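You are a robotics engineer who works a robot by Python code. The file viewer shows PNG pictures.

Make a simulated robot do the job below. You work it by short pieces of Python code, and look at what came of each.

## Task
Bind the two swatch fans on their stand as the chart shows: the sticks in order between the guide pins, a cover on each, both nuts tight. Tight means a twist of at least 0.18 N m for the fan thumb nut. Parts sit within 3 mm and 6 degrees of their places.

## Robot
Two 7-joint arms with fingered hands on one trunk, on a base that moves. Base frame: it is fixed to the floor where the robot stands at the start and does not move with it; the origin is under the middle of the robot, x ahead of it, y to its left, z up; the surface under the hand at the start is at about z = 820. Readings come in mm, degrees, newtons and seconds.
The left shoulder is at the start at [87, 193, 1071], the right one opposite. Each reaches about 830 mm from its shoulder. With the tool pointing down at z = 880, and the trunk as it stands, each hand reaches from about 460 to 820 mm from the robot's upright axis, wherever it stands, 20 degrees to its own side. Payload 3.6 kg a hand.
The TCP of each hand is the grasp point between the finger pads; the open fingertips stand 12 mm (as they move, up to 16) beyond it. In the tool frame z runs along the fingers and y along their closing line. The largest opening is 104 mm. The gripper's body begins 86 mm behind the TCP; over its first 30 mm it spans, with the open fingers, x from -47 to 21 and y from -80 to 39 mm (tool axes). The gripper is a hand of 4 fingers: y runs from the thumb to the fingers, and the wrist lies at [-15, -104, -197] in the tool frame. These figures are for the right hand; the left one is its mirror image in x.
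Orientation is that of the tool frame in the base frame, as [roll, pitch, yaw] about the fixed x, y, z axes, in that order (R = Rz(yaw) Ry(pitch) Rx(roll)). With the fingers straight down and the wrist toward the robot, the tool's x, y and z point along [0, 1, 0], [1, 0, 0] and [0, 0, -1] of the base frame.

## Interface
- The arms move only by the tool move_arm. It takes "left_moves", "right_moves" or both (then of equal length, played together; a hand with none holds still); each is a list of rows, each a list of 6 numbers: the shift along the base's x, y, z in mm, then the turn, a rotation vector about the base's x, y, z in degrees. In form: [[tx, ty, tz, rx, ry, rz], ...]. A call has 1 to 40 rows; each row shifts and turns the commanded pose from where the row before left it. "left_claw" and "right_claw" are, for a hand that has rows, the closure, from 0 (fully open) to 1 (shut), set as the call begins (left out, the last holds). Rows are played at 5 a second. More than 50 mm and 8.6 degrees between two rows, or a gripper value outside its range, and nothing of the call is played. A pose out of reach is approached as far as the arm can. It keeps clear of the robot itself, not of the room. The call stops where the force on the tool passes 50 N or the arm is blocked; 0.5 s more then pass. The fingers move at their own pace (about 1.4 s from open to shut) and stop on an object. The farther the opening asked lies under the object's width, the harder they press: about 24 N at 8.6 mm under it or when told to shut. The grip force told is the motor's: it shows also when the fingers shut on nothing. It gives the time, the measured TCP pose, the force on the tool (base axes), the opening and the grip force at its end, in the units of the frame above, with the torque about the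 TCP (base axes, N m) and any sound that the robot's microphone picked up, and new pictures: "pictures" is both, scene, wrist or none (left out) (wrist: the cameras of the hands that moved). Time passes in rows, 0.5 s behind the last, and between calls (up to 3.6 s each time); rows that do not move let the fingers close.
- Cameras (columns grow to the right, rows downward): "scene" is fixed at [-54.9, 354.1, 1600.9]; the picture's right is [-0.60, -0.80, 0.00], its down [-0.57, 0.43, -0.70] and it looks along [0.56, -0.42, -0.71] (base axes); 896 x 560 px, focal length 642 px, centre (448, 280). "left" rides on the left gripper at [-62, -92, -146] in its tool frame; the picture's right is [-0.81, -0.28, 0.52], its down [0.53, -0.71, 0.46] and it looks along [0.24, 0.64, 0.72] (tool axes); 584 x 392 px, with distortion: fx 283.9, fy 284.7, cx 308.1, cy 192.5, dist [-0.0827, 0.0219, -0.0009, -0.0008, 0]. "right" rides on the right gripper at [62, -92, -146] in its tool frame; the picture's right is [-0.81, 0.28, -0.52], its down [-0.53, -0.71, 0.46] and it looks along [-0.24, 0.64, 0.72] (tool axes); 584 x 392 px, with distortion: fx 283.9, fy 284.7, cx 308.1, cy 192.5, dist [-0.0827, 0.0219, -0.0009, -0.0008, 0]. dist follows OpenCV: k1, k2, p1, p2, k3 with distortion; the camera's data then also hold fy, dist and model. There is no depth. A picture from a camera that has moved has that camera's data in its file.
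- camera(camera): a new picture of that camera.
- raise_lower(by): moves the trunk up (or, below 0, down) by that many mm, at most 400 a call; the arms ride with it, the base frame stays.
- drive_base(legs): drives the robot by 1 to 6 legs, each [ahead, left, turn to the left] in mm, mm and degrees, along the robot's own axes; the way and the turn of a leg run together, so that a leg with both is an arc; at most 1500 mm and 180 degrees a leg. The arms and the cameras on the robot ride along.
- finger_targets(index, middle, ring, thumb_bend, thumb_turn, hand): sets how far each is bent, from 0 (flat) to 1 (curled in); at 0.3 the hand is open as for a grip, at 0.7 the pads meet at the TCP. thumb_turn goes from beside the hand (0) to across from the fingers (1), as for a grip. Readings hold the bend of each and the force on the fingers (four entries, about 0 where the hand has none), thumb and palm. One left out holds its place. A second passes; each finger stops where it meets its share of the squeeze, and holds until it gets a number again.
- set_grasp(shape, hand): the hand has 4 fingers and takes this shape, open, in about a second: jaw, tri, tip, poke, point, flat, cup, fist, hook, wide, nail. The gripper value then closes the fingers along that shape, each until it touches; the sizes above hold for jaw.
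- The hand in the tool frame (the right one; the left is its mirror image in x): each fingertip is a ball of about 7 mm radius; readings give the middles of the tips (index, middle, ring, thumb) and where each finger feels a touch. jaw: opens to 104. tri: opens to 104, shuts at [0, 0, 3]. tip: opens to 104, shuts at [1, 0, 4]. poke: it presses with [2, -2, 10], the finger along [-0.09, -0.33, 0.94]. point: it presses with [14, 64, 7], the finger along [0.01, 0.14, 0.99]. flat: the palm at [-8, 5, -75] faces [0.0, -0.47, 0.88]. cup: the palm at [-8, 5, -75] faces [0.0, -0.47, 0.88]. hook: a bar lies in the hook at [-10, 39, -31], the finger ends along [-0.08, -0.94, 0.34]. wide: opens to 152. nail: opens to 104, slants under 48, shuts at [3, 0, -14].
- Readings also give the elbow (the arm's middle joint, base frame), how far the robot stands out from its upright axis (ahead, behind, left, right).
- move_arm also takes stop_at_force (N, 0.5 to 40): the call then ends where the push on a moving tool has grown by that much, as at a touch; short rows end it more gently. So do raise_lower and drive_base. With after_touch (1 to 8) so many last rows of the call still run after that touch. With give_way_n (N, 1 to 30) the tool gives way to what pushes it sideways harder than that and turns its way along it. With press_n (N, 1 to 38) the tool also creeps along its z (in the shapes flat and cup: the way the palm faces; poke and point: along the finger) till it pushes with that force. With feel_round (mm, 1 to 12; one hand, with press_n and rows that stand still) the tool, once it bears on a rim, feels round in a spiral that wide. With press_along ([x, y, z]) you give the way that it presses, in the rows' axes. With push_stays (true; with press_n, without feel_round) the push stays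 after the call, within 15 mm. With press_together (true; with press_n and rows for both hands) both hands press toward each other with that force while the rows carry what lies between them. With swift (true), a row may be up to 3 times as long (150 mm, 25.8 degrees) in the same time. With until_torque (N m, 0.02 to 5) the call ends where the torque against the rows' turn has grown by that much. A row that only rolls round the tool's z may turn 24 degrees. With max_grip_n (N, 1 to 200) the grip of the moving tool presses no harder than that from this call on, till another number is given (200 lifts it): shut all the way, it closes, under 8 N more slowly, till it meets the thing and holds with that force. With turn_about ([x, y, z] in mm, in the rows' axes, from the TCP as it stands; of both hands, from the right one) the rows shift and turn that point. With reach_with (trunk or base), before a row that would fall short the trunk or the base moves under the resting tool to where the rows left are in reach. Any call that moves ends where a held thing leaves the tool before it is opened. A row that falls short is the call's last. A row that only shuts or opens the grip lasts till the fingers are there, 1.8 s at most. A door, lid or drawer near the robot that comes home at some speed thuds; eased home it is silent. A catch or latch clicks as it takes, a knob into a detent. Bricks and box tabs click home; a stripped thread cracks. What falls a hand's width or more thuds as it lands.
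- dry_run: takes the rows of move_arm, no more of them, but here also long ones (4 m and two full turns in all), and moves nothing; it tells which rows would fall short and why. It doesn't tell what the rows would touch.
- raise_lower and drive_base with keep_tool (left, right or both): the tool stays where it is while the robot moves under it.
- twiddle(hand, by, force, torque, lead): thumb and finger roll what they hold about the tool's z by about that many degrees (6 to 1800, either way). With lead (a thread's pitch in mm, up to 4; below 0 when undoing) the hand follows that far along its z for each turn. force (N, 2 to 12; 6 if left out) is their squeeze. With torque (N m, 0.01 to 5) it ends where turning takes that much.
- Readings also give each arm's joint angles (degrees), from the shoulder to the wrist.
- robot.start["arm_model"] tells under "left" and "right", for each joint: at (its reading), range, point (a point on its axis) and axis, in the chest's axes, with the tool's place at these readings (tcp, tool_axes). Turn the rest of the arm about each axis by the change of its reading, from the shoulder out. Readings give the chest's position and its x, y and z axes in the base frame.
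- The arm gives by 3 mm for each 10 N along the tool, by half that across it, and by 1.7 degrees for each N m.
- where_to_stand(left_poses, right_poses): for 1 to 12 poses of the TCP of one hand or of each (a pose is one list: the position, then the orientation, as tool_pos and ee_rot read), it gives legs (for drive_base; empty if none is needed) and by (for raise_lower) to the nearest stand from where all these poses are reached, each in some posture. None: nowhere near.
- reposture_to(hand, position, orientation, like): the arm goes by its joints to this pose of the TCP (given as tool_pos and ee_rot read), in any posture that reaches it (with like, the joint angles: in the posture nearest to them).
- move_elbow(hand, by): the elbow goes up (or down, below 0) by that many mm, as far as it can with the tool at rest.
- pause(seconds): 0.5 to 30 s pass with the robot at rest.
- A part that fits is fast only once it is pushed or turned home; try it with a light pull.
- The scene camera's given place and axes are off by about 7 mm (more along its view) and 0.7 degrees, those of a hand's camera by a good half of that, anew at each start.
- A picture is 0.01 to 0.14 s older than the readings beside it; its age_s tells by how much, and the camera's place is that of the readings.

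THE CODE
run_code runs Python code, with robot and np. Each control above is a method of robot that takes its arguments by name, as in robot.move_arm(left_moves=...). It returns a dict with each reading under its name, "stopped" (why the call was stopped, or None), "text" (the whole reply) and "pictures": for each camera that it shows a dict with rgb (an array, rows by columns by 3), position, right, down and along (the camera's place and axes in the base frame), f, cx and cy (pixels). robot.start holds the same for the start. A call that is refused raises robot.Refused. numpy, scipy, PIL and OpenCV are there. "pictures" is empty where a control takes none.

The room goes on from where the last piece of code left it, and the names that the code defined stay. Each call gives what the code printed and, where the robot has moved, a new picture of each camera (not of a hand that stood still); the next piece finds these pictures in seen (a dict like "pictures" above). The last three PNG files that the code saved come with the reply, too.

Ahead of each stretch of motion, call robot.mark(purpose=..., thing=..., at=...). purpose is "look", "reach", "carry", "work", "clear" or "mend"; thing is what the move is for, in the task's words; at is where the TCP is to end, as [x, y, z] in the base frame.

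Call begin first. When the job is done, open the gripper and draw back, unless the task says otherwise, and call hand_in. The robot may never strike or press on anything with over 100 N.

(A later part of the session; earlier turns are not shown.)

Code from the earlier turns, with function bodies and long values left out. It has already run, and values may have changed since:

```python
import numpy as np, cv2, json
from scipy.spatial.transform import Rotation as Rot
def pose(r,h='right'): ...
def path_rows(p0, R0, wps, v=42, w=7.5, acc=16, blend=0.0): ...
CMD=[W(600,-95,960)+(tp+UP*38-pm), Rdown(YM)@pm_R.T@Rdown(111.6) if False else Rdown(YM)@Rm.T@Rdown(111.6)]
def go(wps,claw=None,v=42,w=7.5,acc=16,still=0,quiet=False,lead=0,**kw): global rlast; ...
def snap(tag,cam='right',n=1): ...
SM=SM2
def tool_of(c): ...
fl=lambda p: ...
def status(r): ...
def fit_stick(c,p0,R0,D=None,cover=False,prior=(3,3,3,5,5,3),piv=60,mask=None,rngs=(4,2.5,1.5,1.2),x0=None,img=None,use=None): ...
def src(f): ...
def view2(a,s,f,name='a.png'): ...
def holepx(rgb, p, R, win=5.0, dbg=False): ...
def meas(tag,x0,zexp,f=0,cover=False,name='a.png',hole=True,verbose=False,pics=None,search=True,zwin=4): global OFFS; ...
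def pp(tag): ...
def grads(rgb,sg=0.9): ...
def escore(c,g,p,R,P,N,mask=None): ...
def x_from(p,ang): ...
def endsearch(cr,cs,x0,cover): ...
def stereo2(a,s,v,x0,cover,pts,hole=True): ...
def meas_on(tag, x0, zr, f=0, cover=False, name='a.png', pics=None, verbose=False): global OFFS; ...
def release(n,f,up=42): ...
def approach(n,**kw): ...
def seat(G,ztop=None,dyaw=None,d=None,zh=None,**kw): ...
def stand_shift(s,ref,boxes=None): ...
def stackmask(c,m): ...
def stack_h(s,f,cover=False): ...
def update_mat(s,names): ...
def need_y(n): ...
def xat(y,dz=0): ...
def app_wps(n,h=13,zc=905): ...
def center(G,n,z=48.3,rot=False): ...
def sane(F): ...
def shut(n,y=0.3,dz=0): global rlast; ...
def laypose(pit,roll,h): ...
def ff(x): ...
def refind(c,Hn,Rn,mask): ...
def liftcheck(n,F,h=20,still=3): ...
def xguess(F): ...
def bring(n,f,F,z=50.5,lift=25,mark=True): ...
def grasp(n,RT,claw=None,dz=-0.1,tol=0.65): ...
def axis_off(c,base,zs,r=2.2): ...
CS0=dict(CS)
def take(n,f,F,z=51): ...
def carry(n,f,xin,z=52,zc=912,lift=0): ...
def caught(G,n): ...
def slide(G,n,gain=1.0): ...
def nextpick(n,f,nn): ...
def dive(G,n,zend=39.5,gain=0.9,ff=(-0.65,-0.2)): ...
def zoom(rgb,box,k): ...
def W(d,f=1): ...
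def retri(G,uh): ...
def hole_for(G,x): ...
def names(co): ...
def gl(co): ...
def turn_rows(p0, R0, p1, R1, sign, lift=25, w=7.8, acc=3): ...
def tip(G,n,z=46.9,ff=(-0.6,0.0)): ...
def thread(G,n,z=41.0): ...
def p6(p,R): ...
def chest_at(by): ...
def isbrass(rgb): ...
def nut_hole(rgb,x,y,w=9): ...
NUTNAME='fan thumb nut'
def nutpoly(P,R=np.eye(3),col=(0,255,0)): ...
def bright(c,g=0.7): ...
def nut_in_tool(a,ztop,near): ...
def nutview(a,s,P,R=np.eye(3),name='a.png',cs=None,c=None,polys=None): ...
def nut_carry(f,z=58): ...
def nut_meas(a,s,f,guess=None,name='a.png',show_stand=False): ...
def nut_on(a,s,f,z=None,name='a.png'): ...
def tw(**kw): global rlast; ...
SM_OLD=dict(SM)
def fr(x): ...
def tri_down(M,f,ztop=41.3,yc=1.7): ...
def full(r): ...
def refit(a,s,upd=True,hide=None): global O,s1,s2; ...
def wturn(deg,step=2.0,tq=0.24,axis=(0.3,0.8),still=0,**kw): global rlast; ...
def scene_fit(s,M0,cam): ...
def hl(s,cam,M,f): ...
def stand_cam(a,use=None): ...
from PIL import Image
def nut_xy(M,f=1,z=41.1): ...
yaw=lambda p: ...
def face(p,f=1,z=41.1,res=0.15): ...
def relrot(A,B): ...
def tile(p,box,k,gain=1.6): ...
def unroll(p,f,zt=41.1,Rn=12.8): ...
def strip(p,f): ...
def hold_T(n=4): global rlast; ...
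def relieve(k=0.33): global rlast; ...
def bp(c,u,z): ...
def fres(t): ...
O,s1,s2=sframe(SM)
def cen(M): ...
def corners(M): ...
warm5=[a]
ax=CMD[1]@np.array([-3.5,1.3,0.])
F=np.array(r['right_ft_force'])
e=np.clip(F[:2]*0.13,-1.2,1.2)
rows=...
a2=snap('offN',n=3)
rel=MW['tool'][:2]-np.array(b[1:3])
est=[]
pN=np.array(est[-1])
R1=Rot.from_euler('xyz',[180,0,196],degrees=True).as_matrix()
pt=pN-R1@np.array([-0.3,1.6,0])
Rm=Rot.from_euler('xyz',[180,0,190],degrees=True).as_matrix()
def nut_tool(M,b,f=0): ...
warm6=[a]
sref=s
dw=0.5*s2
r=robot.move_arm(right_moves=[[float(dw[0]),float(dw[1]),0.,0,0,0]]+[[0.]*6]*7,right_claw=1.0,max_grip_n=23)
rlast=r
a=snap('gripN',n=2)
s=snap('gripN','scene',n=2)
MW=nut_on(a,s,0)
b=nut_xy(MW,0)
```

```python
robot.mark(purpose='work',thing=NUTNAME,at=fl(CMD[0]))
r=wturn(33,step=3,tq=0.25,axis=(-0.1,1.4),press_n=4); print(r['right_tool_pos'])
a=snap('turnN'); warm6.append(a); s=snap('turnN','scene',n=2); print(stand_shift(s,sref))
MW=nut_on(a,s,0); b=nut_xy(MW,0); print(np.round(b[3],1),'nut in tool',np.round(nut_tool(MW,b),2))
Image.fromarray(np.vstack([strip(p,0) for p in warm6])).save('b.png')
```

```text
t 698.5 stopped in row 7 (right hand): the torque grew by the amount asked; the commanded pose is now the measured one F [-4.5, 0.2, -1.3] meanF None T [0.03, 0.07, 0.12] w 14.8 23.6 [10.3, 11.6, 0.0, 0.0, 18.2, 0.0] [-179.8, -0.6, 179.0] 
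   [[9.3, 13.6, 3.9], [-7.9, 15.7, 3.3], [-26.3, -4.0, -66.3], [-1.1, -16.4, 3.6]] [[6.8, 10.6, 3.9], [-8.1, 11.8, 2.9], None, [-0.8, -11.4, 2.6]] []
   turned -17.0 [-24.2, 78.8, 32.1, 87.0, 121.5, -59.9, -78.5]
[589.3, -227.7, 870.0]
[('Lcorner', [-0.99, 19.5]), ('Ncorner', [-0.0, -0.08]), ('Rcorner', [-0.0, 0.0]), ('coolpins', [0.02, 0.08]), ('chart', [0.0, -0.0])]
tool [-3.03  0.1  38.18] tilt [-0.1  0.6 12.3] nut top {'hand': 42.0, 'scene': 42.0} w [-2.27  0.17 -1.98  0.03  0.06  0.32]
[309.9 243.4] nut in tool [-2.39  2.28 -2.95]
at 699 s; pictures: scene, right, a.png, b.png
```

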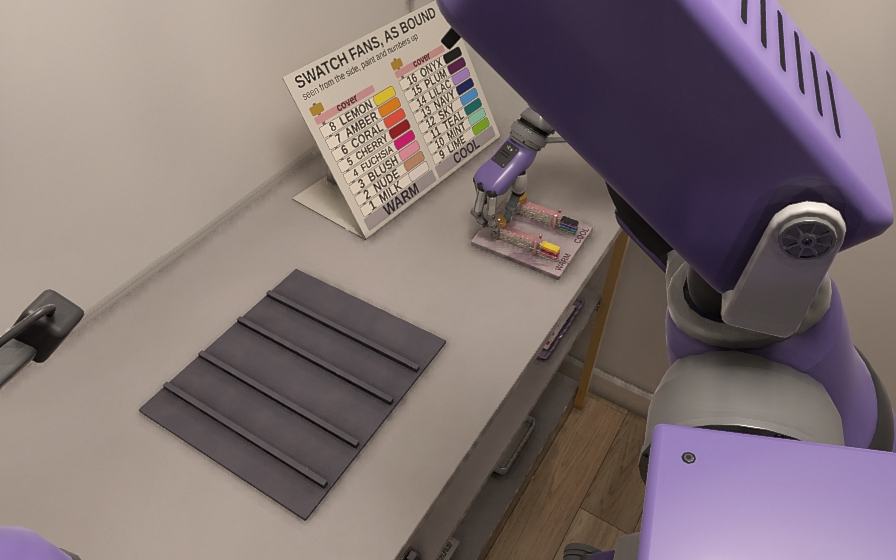

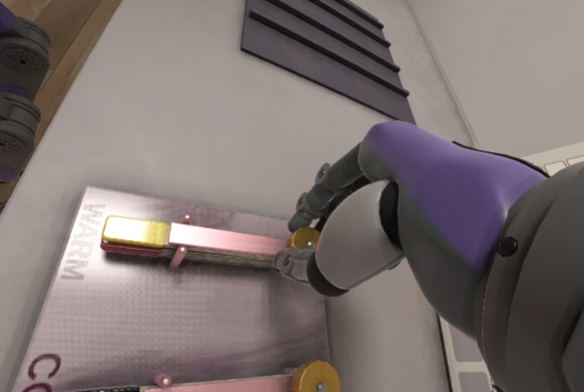

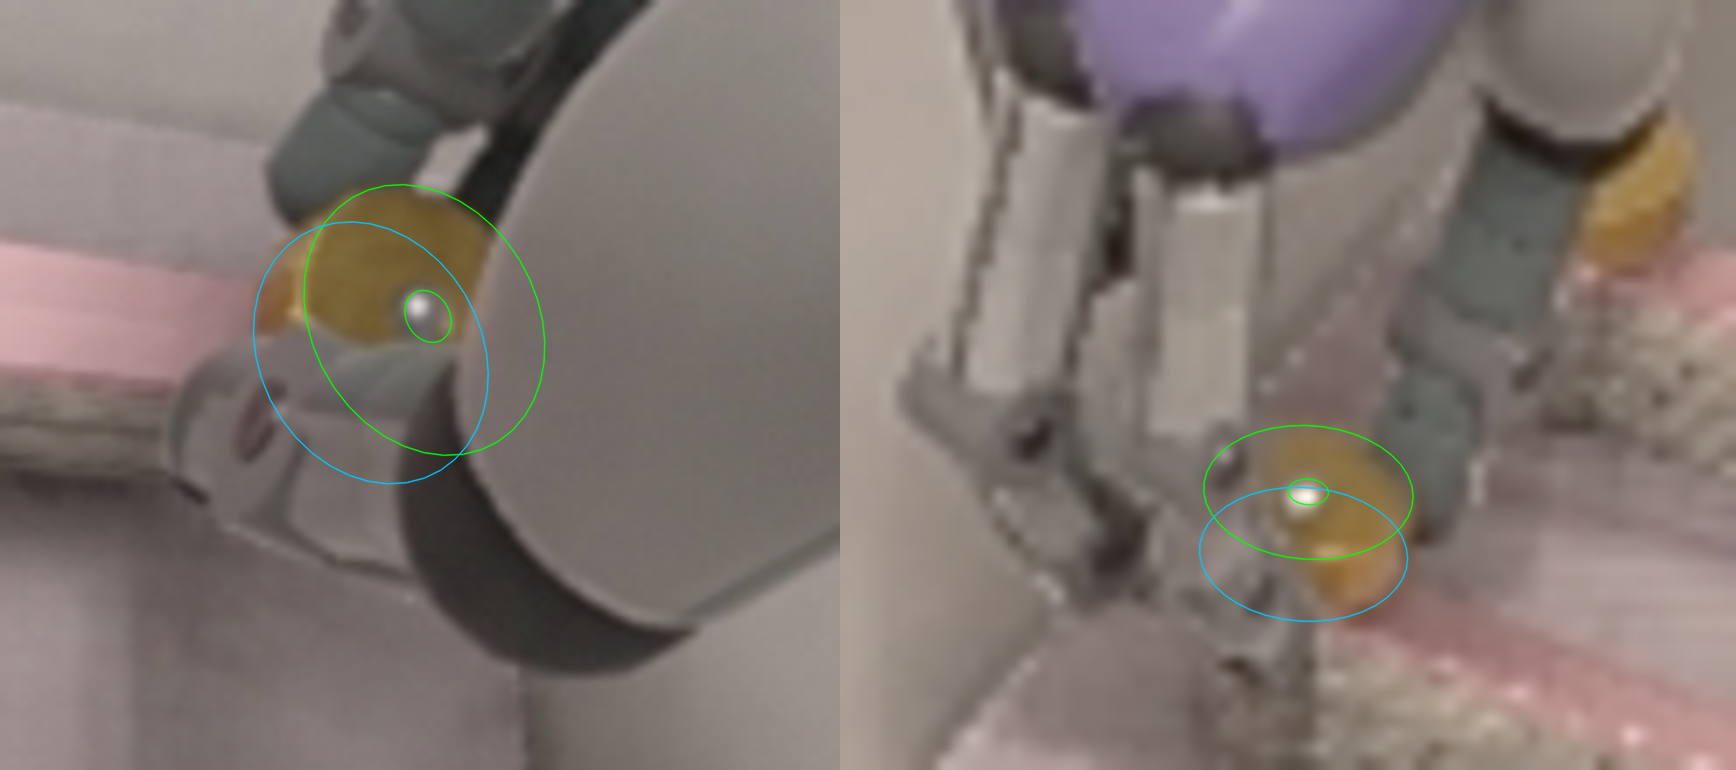

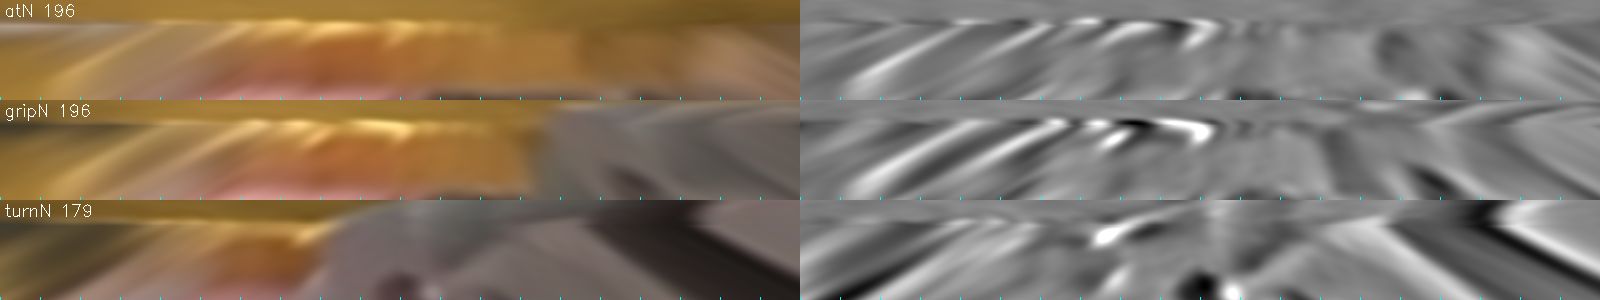

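```python
CMD[0],CMD[1]=pose(rlast); F=np.array(rlast['right_ft_force']); e=np.clip(F[:2]*0.13,-1.0,1.0)
pEnd=CMD[0]+np.array([-70,-25,130.]); REnd=Rot.from_euler('xyz',[180,0,165],degrees=True).as_matrix()
robot.mark(purpose='clear',thing=NUTNAME,at=fl(pEnd))
rows=[[float(e[0]),float(e[1]),0,0,0,0],[float(e[0]),float(e[1]),0.0,0,0,0],[0,0,0.8,0,0,0],[0,0,3,0,0,0],[0,0,7,0,0,0],[0,0,10,0,0,0],[0,0,9,0,0,0]]
r=robot.move_arm(right_moves=rows,right_claw=0.58); rlast=r; CMD[0],CMD[1]=pose(r); full(r); print(r['right_tool_pos'])
aOff=snap('offN',n=2)
if r['stopped'] is None and r['right_tool_pos'][2]>890:
    rows=path_rows(CMD[0],CMD[1],[(CMD[0]+[-10,-4,35],CMD[1]),(pEnd,REnd)],30,7.5,12); dr=robot.dry_run(right_moves=rows)['text']; print(dr[:200])
    if dr.startswith('every row'):
        r=go([(CMD[0]+[-10,-4,35],CMD[1]),(pEnd,REnd)],claw=0.0,v=30,acc=12,still=2,quiet=True); status(r); print(r['right_tool_pos'])
aF=snap('final',n=4); sF=snap('final','scene',n=6); print(stand_shift(sF,sref))
Image.fromarray(np.vstack([strip(p,0) for p in (warm6[0],warm6[1],aOff)])).save('b.png')
Image.fromarray(cv2.resize(sF['c']['rgb'][170:290,455:615],None,fx=8,fy=8,interpolation=cv2.INTER_LANCZOS4)).save('c.png')
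```

```text
t 701.4 None F [-0.3, 0.7, 0.5] meanF None T [-0.03, 0.02, 0.02] w 44.1 0.0 [0.0, 0.0, 0.0, 0.0, 0.0, 0.0] [-179.9, -0.3, 178.5] 
   [[9.8, 29.1, 4.1], [-7.6, 28.9, 4.1], [-24.6, -6.7, -55.6], [-0.4, -30.5, 3.5]] None []
[588.7, -227.9, 896.5]
every row is in reach
right fingertips at the last pose, as now bent (base frame): [[519.0, -222.0, 997.0], [535.0, -226.0, 997.0], [542.0, -265.0, 1057.0], [512.0, -281.0, 998.0]]
t 703.3 None q [-29.6, 56.9, 71.8, 113.6, 103.8, -82.7, -44.9] F [0.5, 0.2, 0.5] w 96.7 [0.1, 0.0, 0.1, 0.1, 0.1, 0.0] err [ 0.3 -0.1  1.7]
[519.6, -252.8, 1001.7]
[('Lcorner', [-2.49, 20.07]), ('Ncorner', [-0.0, -0.04]), ('Rcorner', [-0.01, -0.01]), ('coolpins', [0.0, 0.03]), ('chart', [0.0, -0.01])]
at 708 s; pictures: scene, right, b.png, c.png
```

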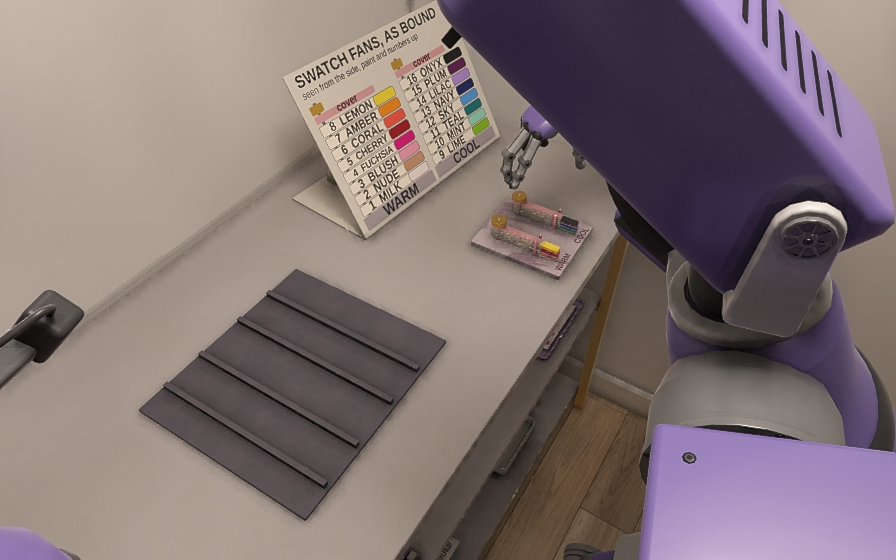

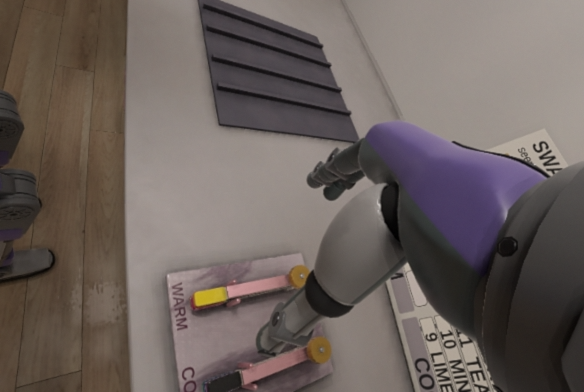

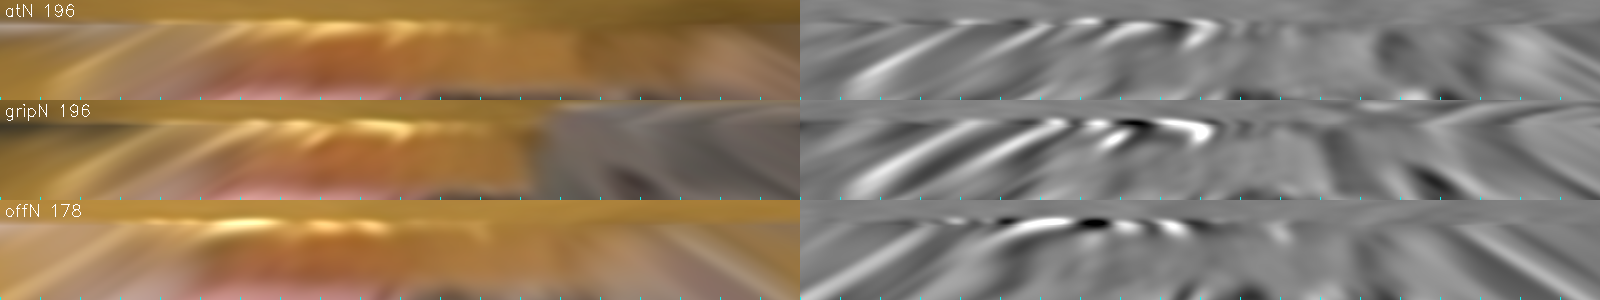

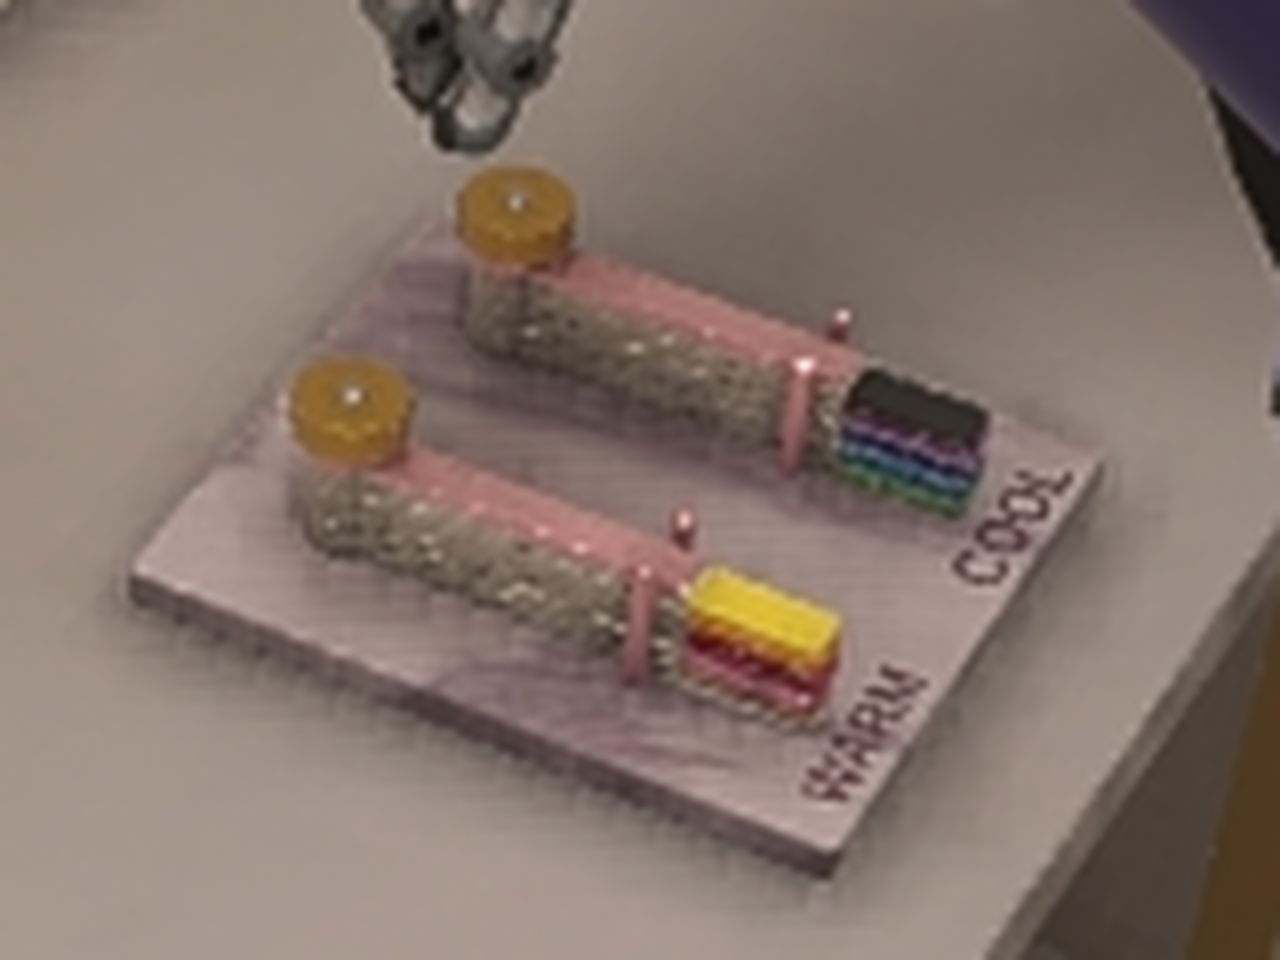

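```python
t,rep=scene_fit(sF,SM,CS0); Mf=dict(SM); Mf['x'],Mf['y'],Mf['yaw']=t
print('stand from start',np.round(cen(Mf)-cen(SM_OLD),1),round(Mf['yaw']-SM_OLD['yaw'],1),{k:round(float(np.linalg.norm(v-corners(SM_OLD)[k])),1) for k,v in corners(Mf).items()})
s0=robot.start['pictures']['scene']['rgb']; sN=sF['c']['rgb']
print(stand_shift(sF,dict(c=dict(rgb=s0)))[-1])
Image.fromarray(np.hstack([cv2.resize(x[0:540,120:640],None,fx=1.6,fy=1.6,interpolation=cv2.INTER_CUBIC) for x in (s0,sN)])).save('a.png')
im=aOff['c']['rgb']; A=cv2.resize(im[170:392,60:360],None,fx=4,fy=4,interpolation=cv2.INTER_LANCZOS4)
Image.fromarray(np.clip(A*1.2,0,255).astype(np.uint8)).save('b.png')
Image.fromarray(np.hstack([cv2.resize(sN[20:240,290:510],None,fx=4,fy=4,interpolation=cv2.INTER_LANCZOS4),cv2.resize(sN[205:260,530:585],None,fx=16,fy=16,interpolation=cv2.INTER_LANCZOS4)])).save('c.png')
for f in (0,1):
    MF=nut_on(aF,sF,f,name='d.png') if False else None
r=robot.pause(seconds=0.5); print(r['right_width'],r['right_ft_force'],r['left_width'],r['left_tool_pos'],r['right_tool_pos'])
```

```text
stand from start [-8.4 12.7  0. ] 2.1 {'fl': 18.9, 'nl': 13.2, 'nr': 11.9, 'fr': 18.0}
('chart', [-0.28, 0.29])
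96.7 [-0.4, -0.6, -0.5] 103.5 [233.2, 494.3, 1222.7] [519.8, -252.6, 1001.7]
at 711 s; pictures: scene, a.png, b.png, c.png
```

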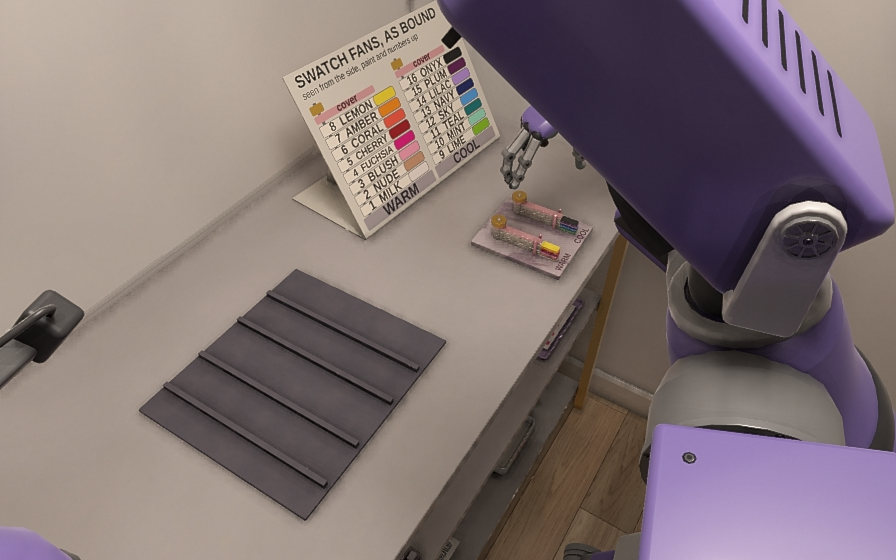

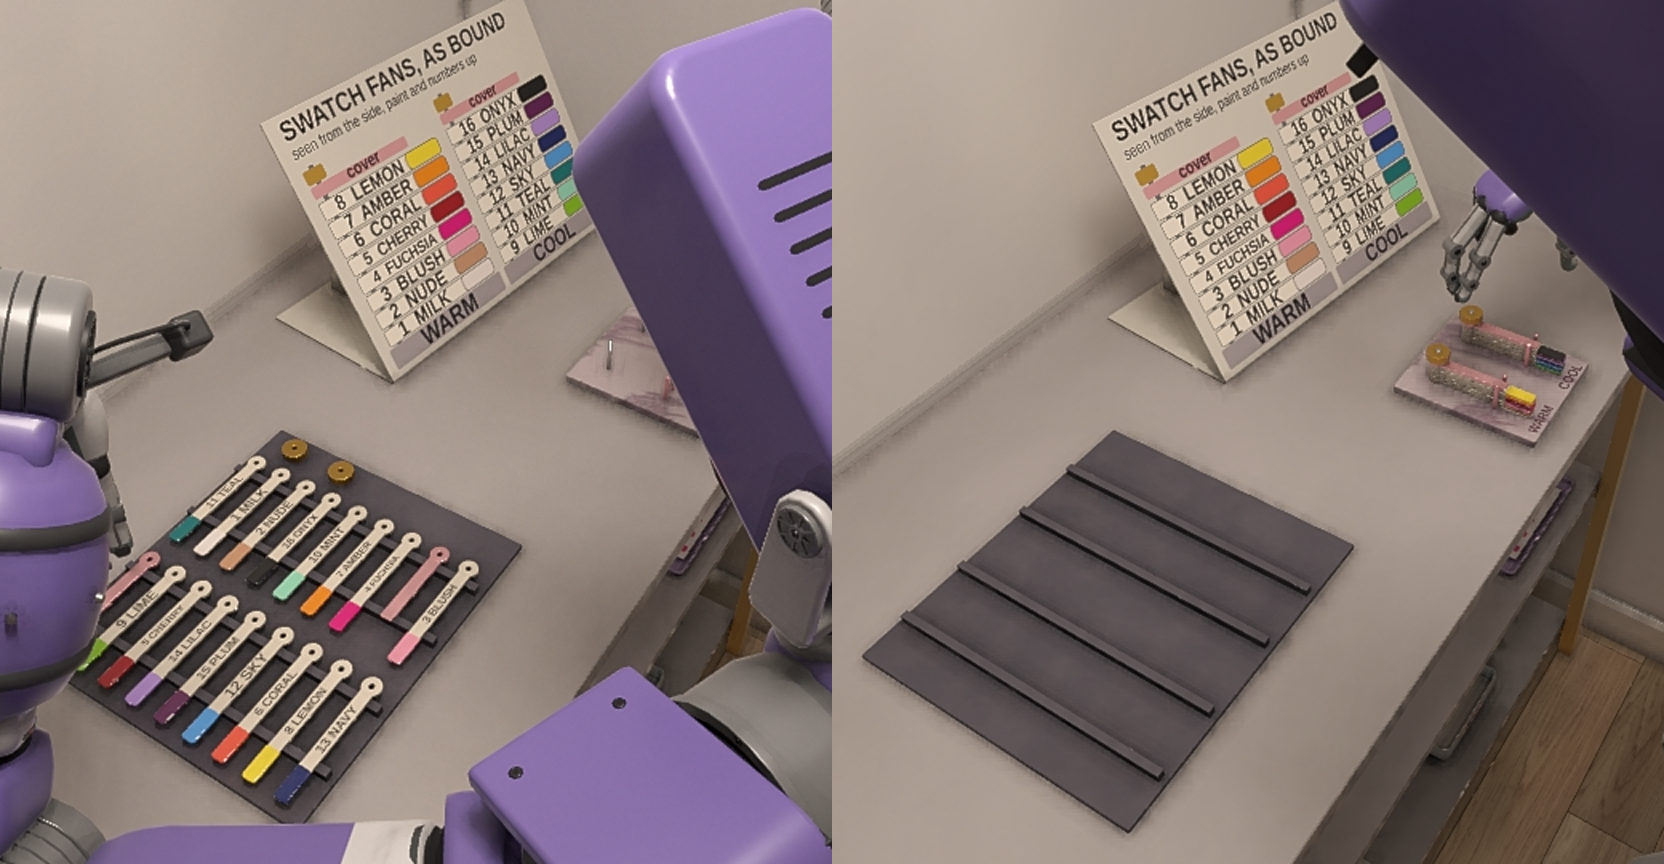

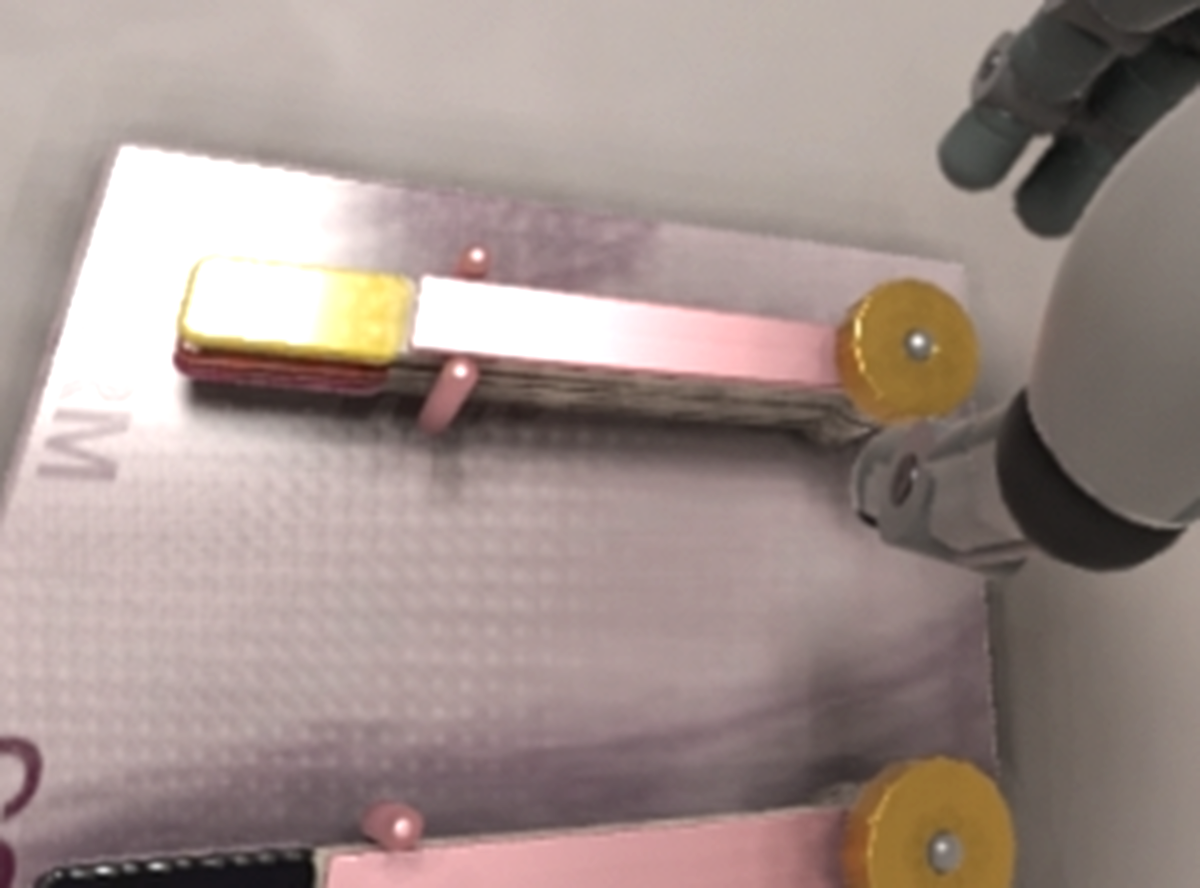

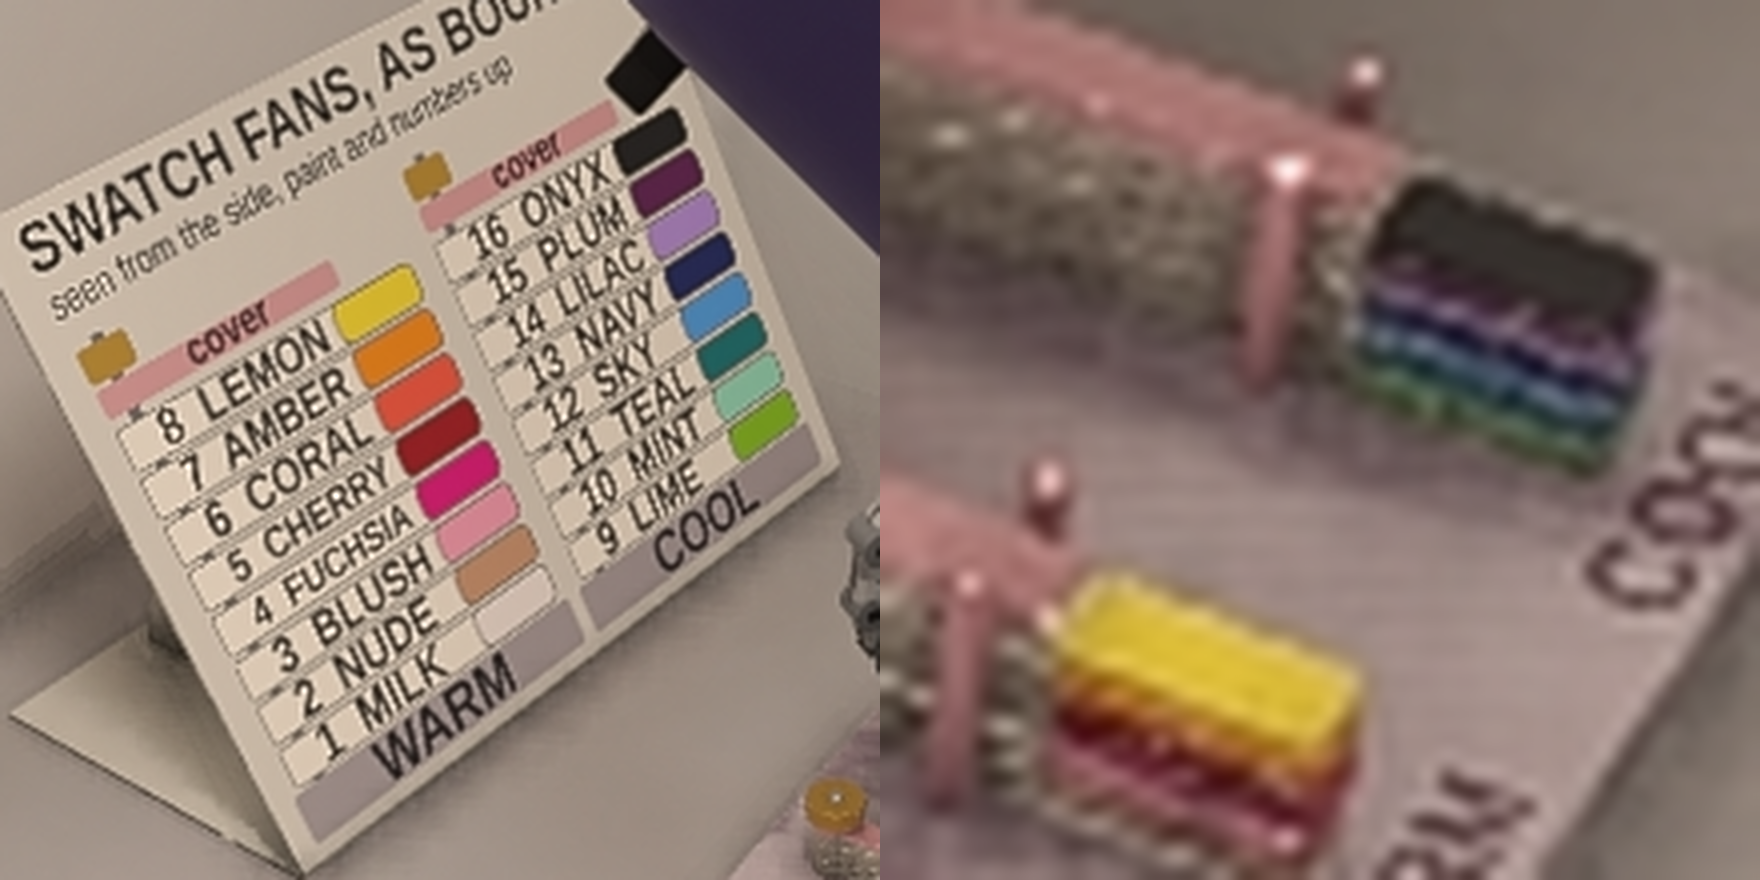

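Request:
hand_in()

```text
Handed in.
```

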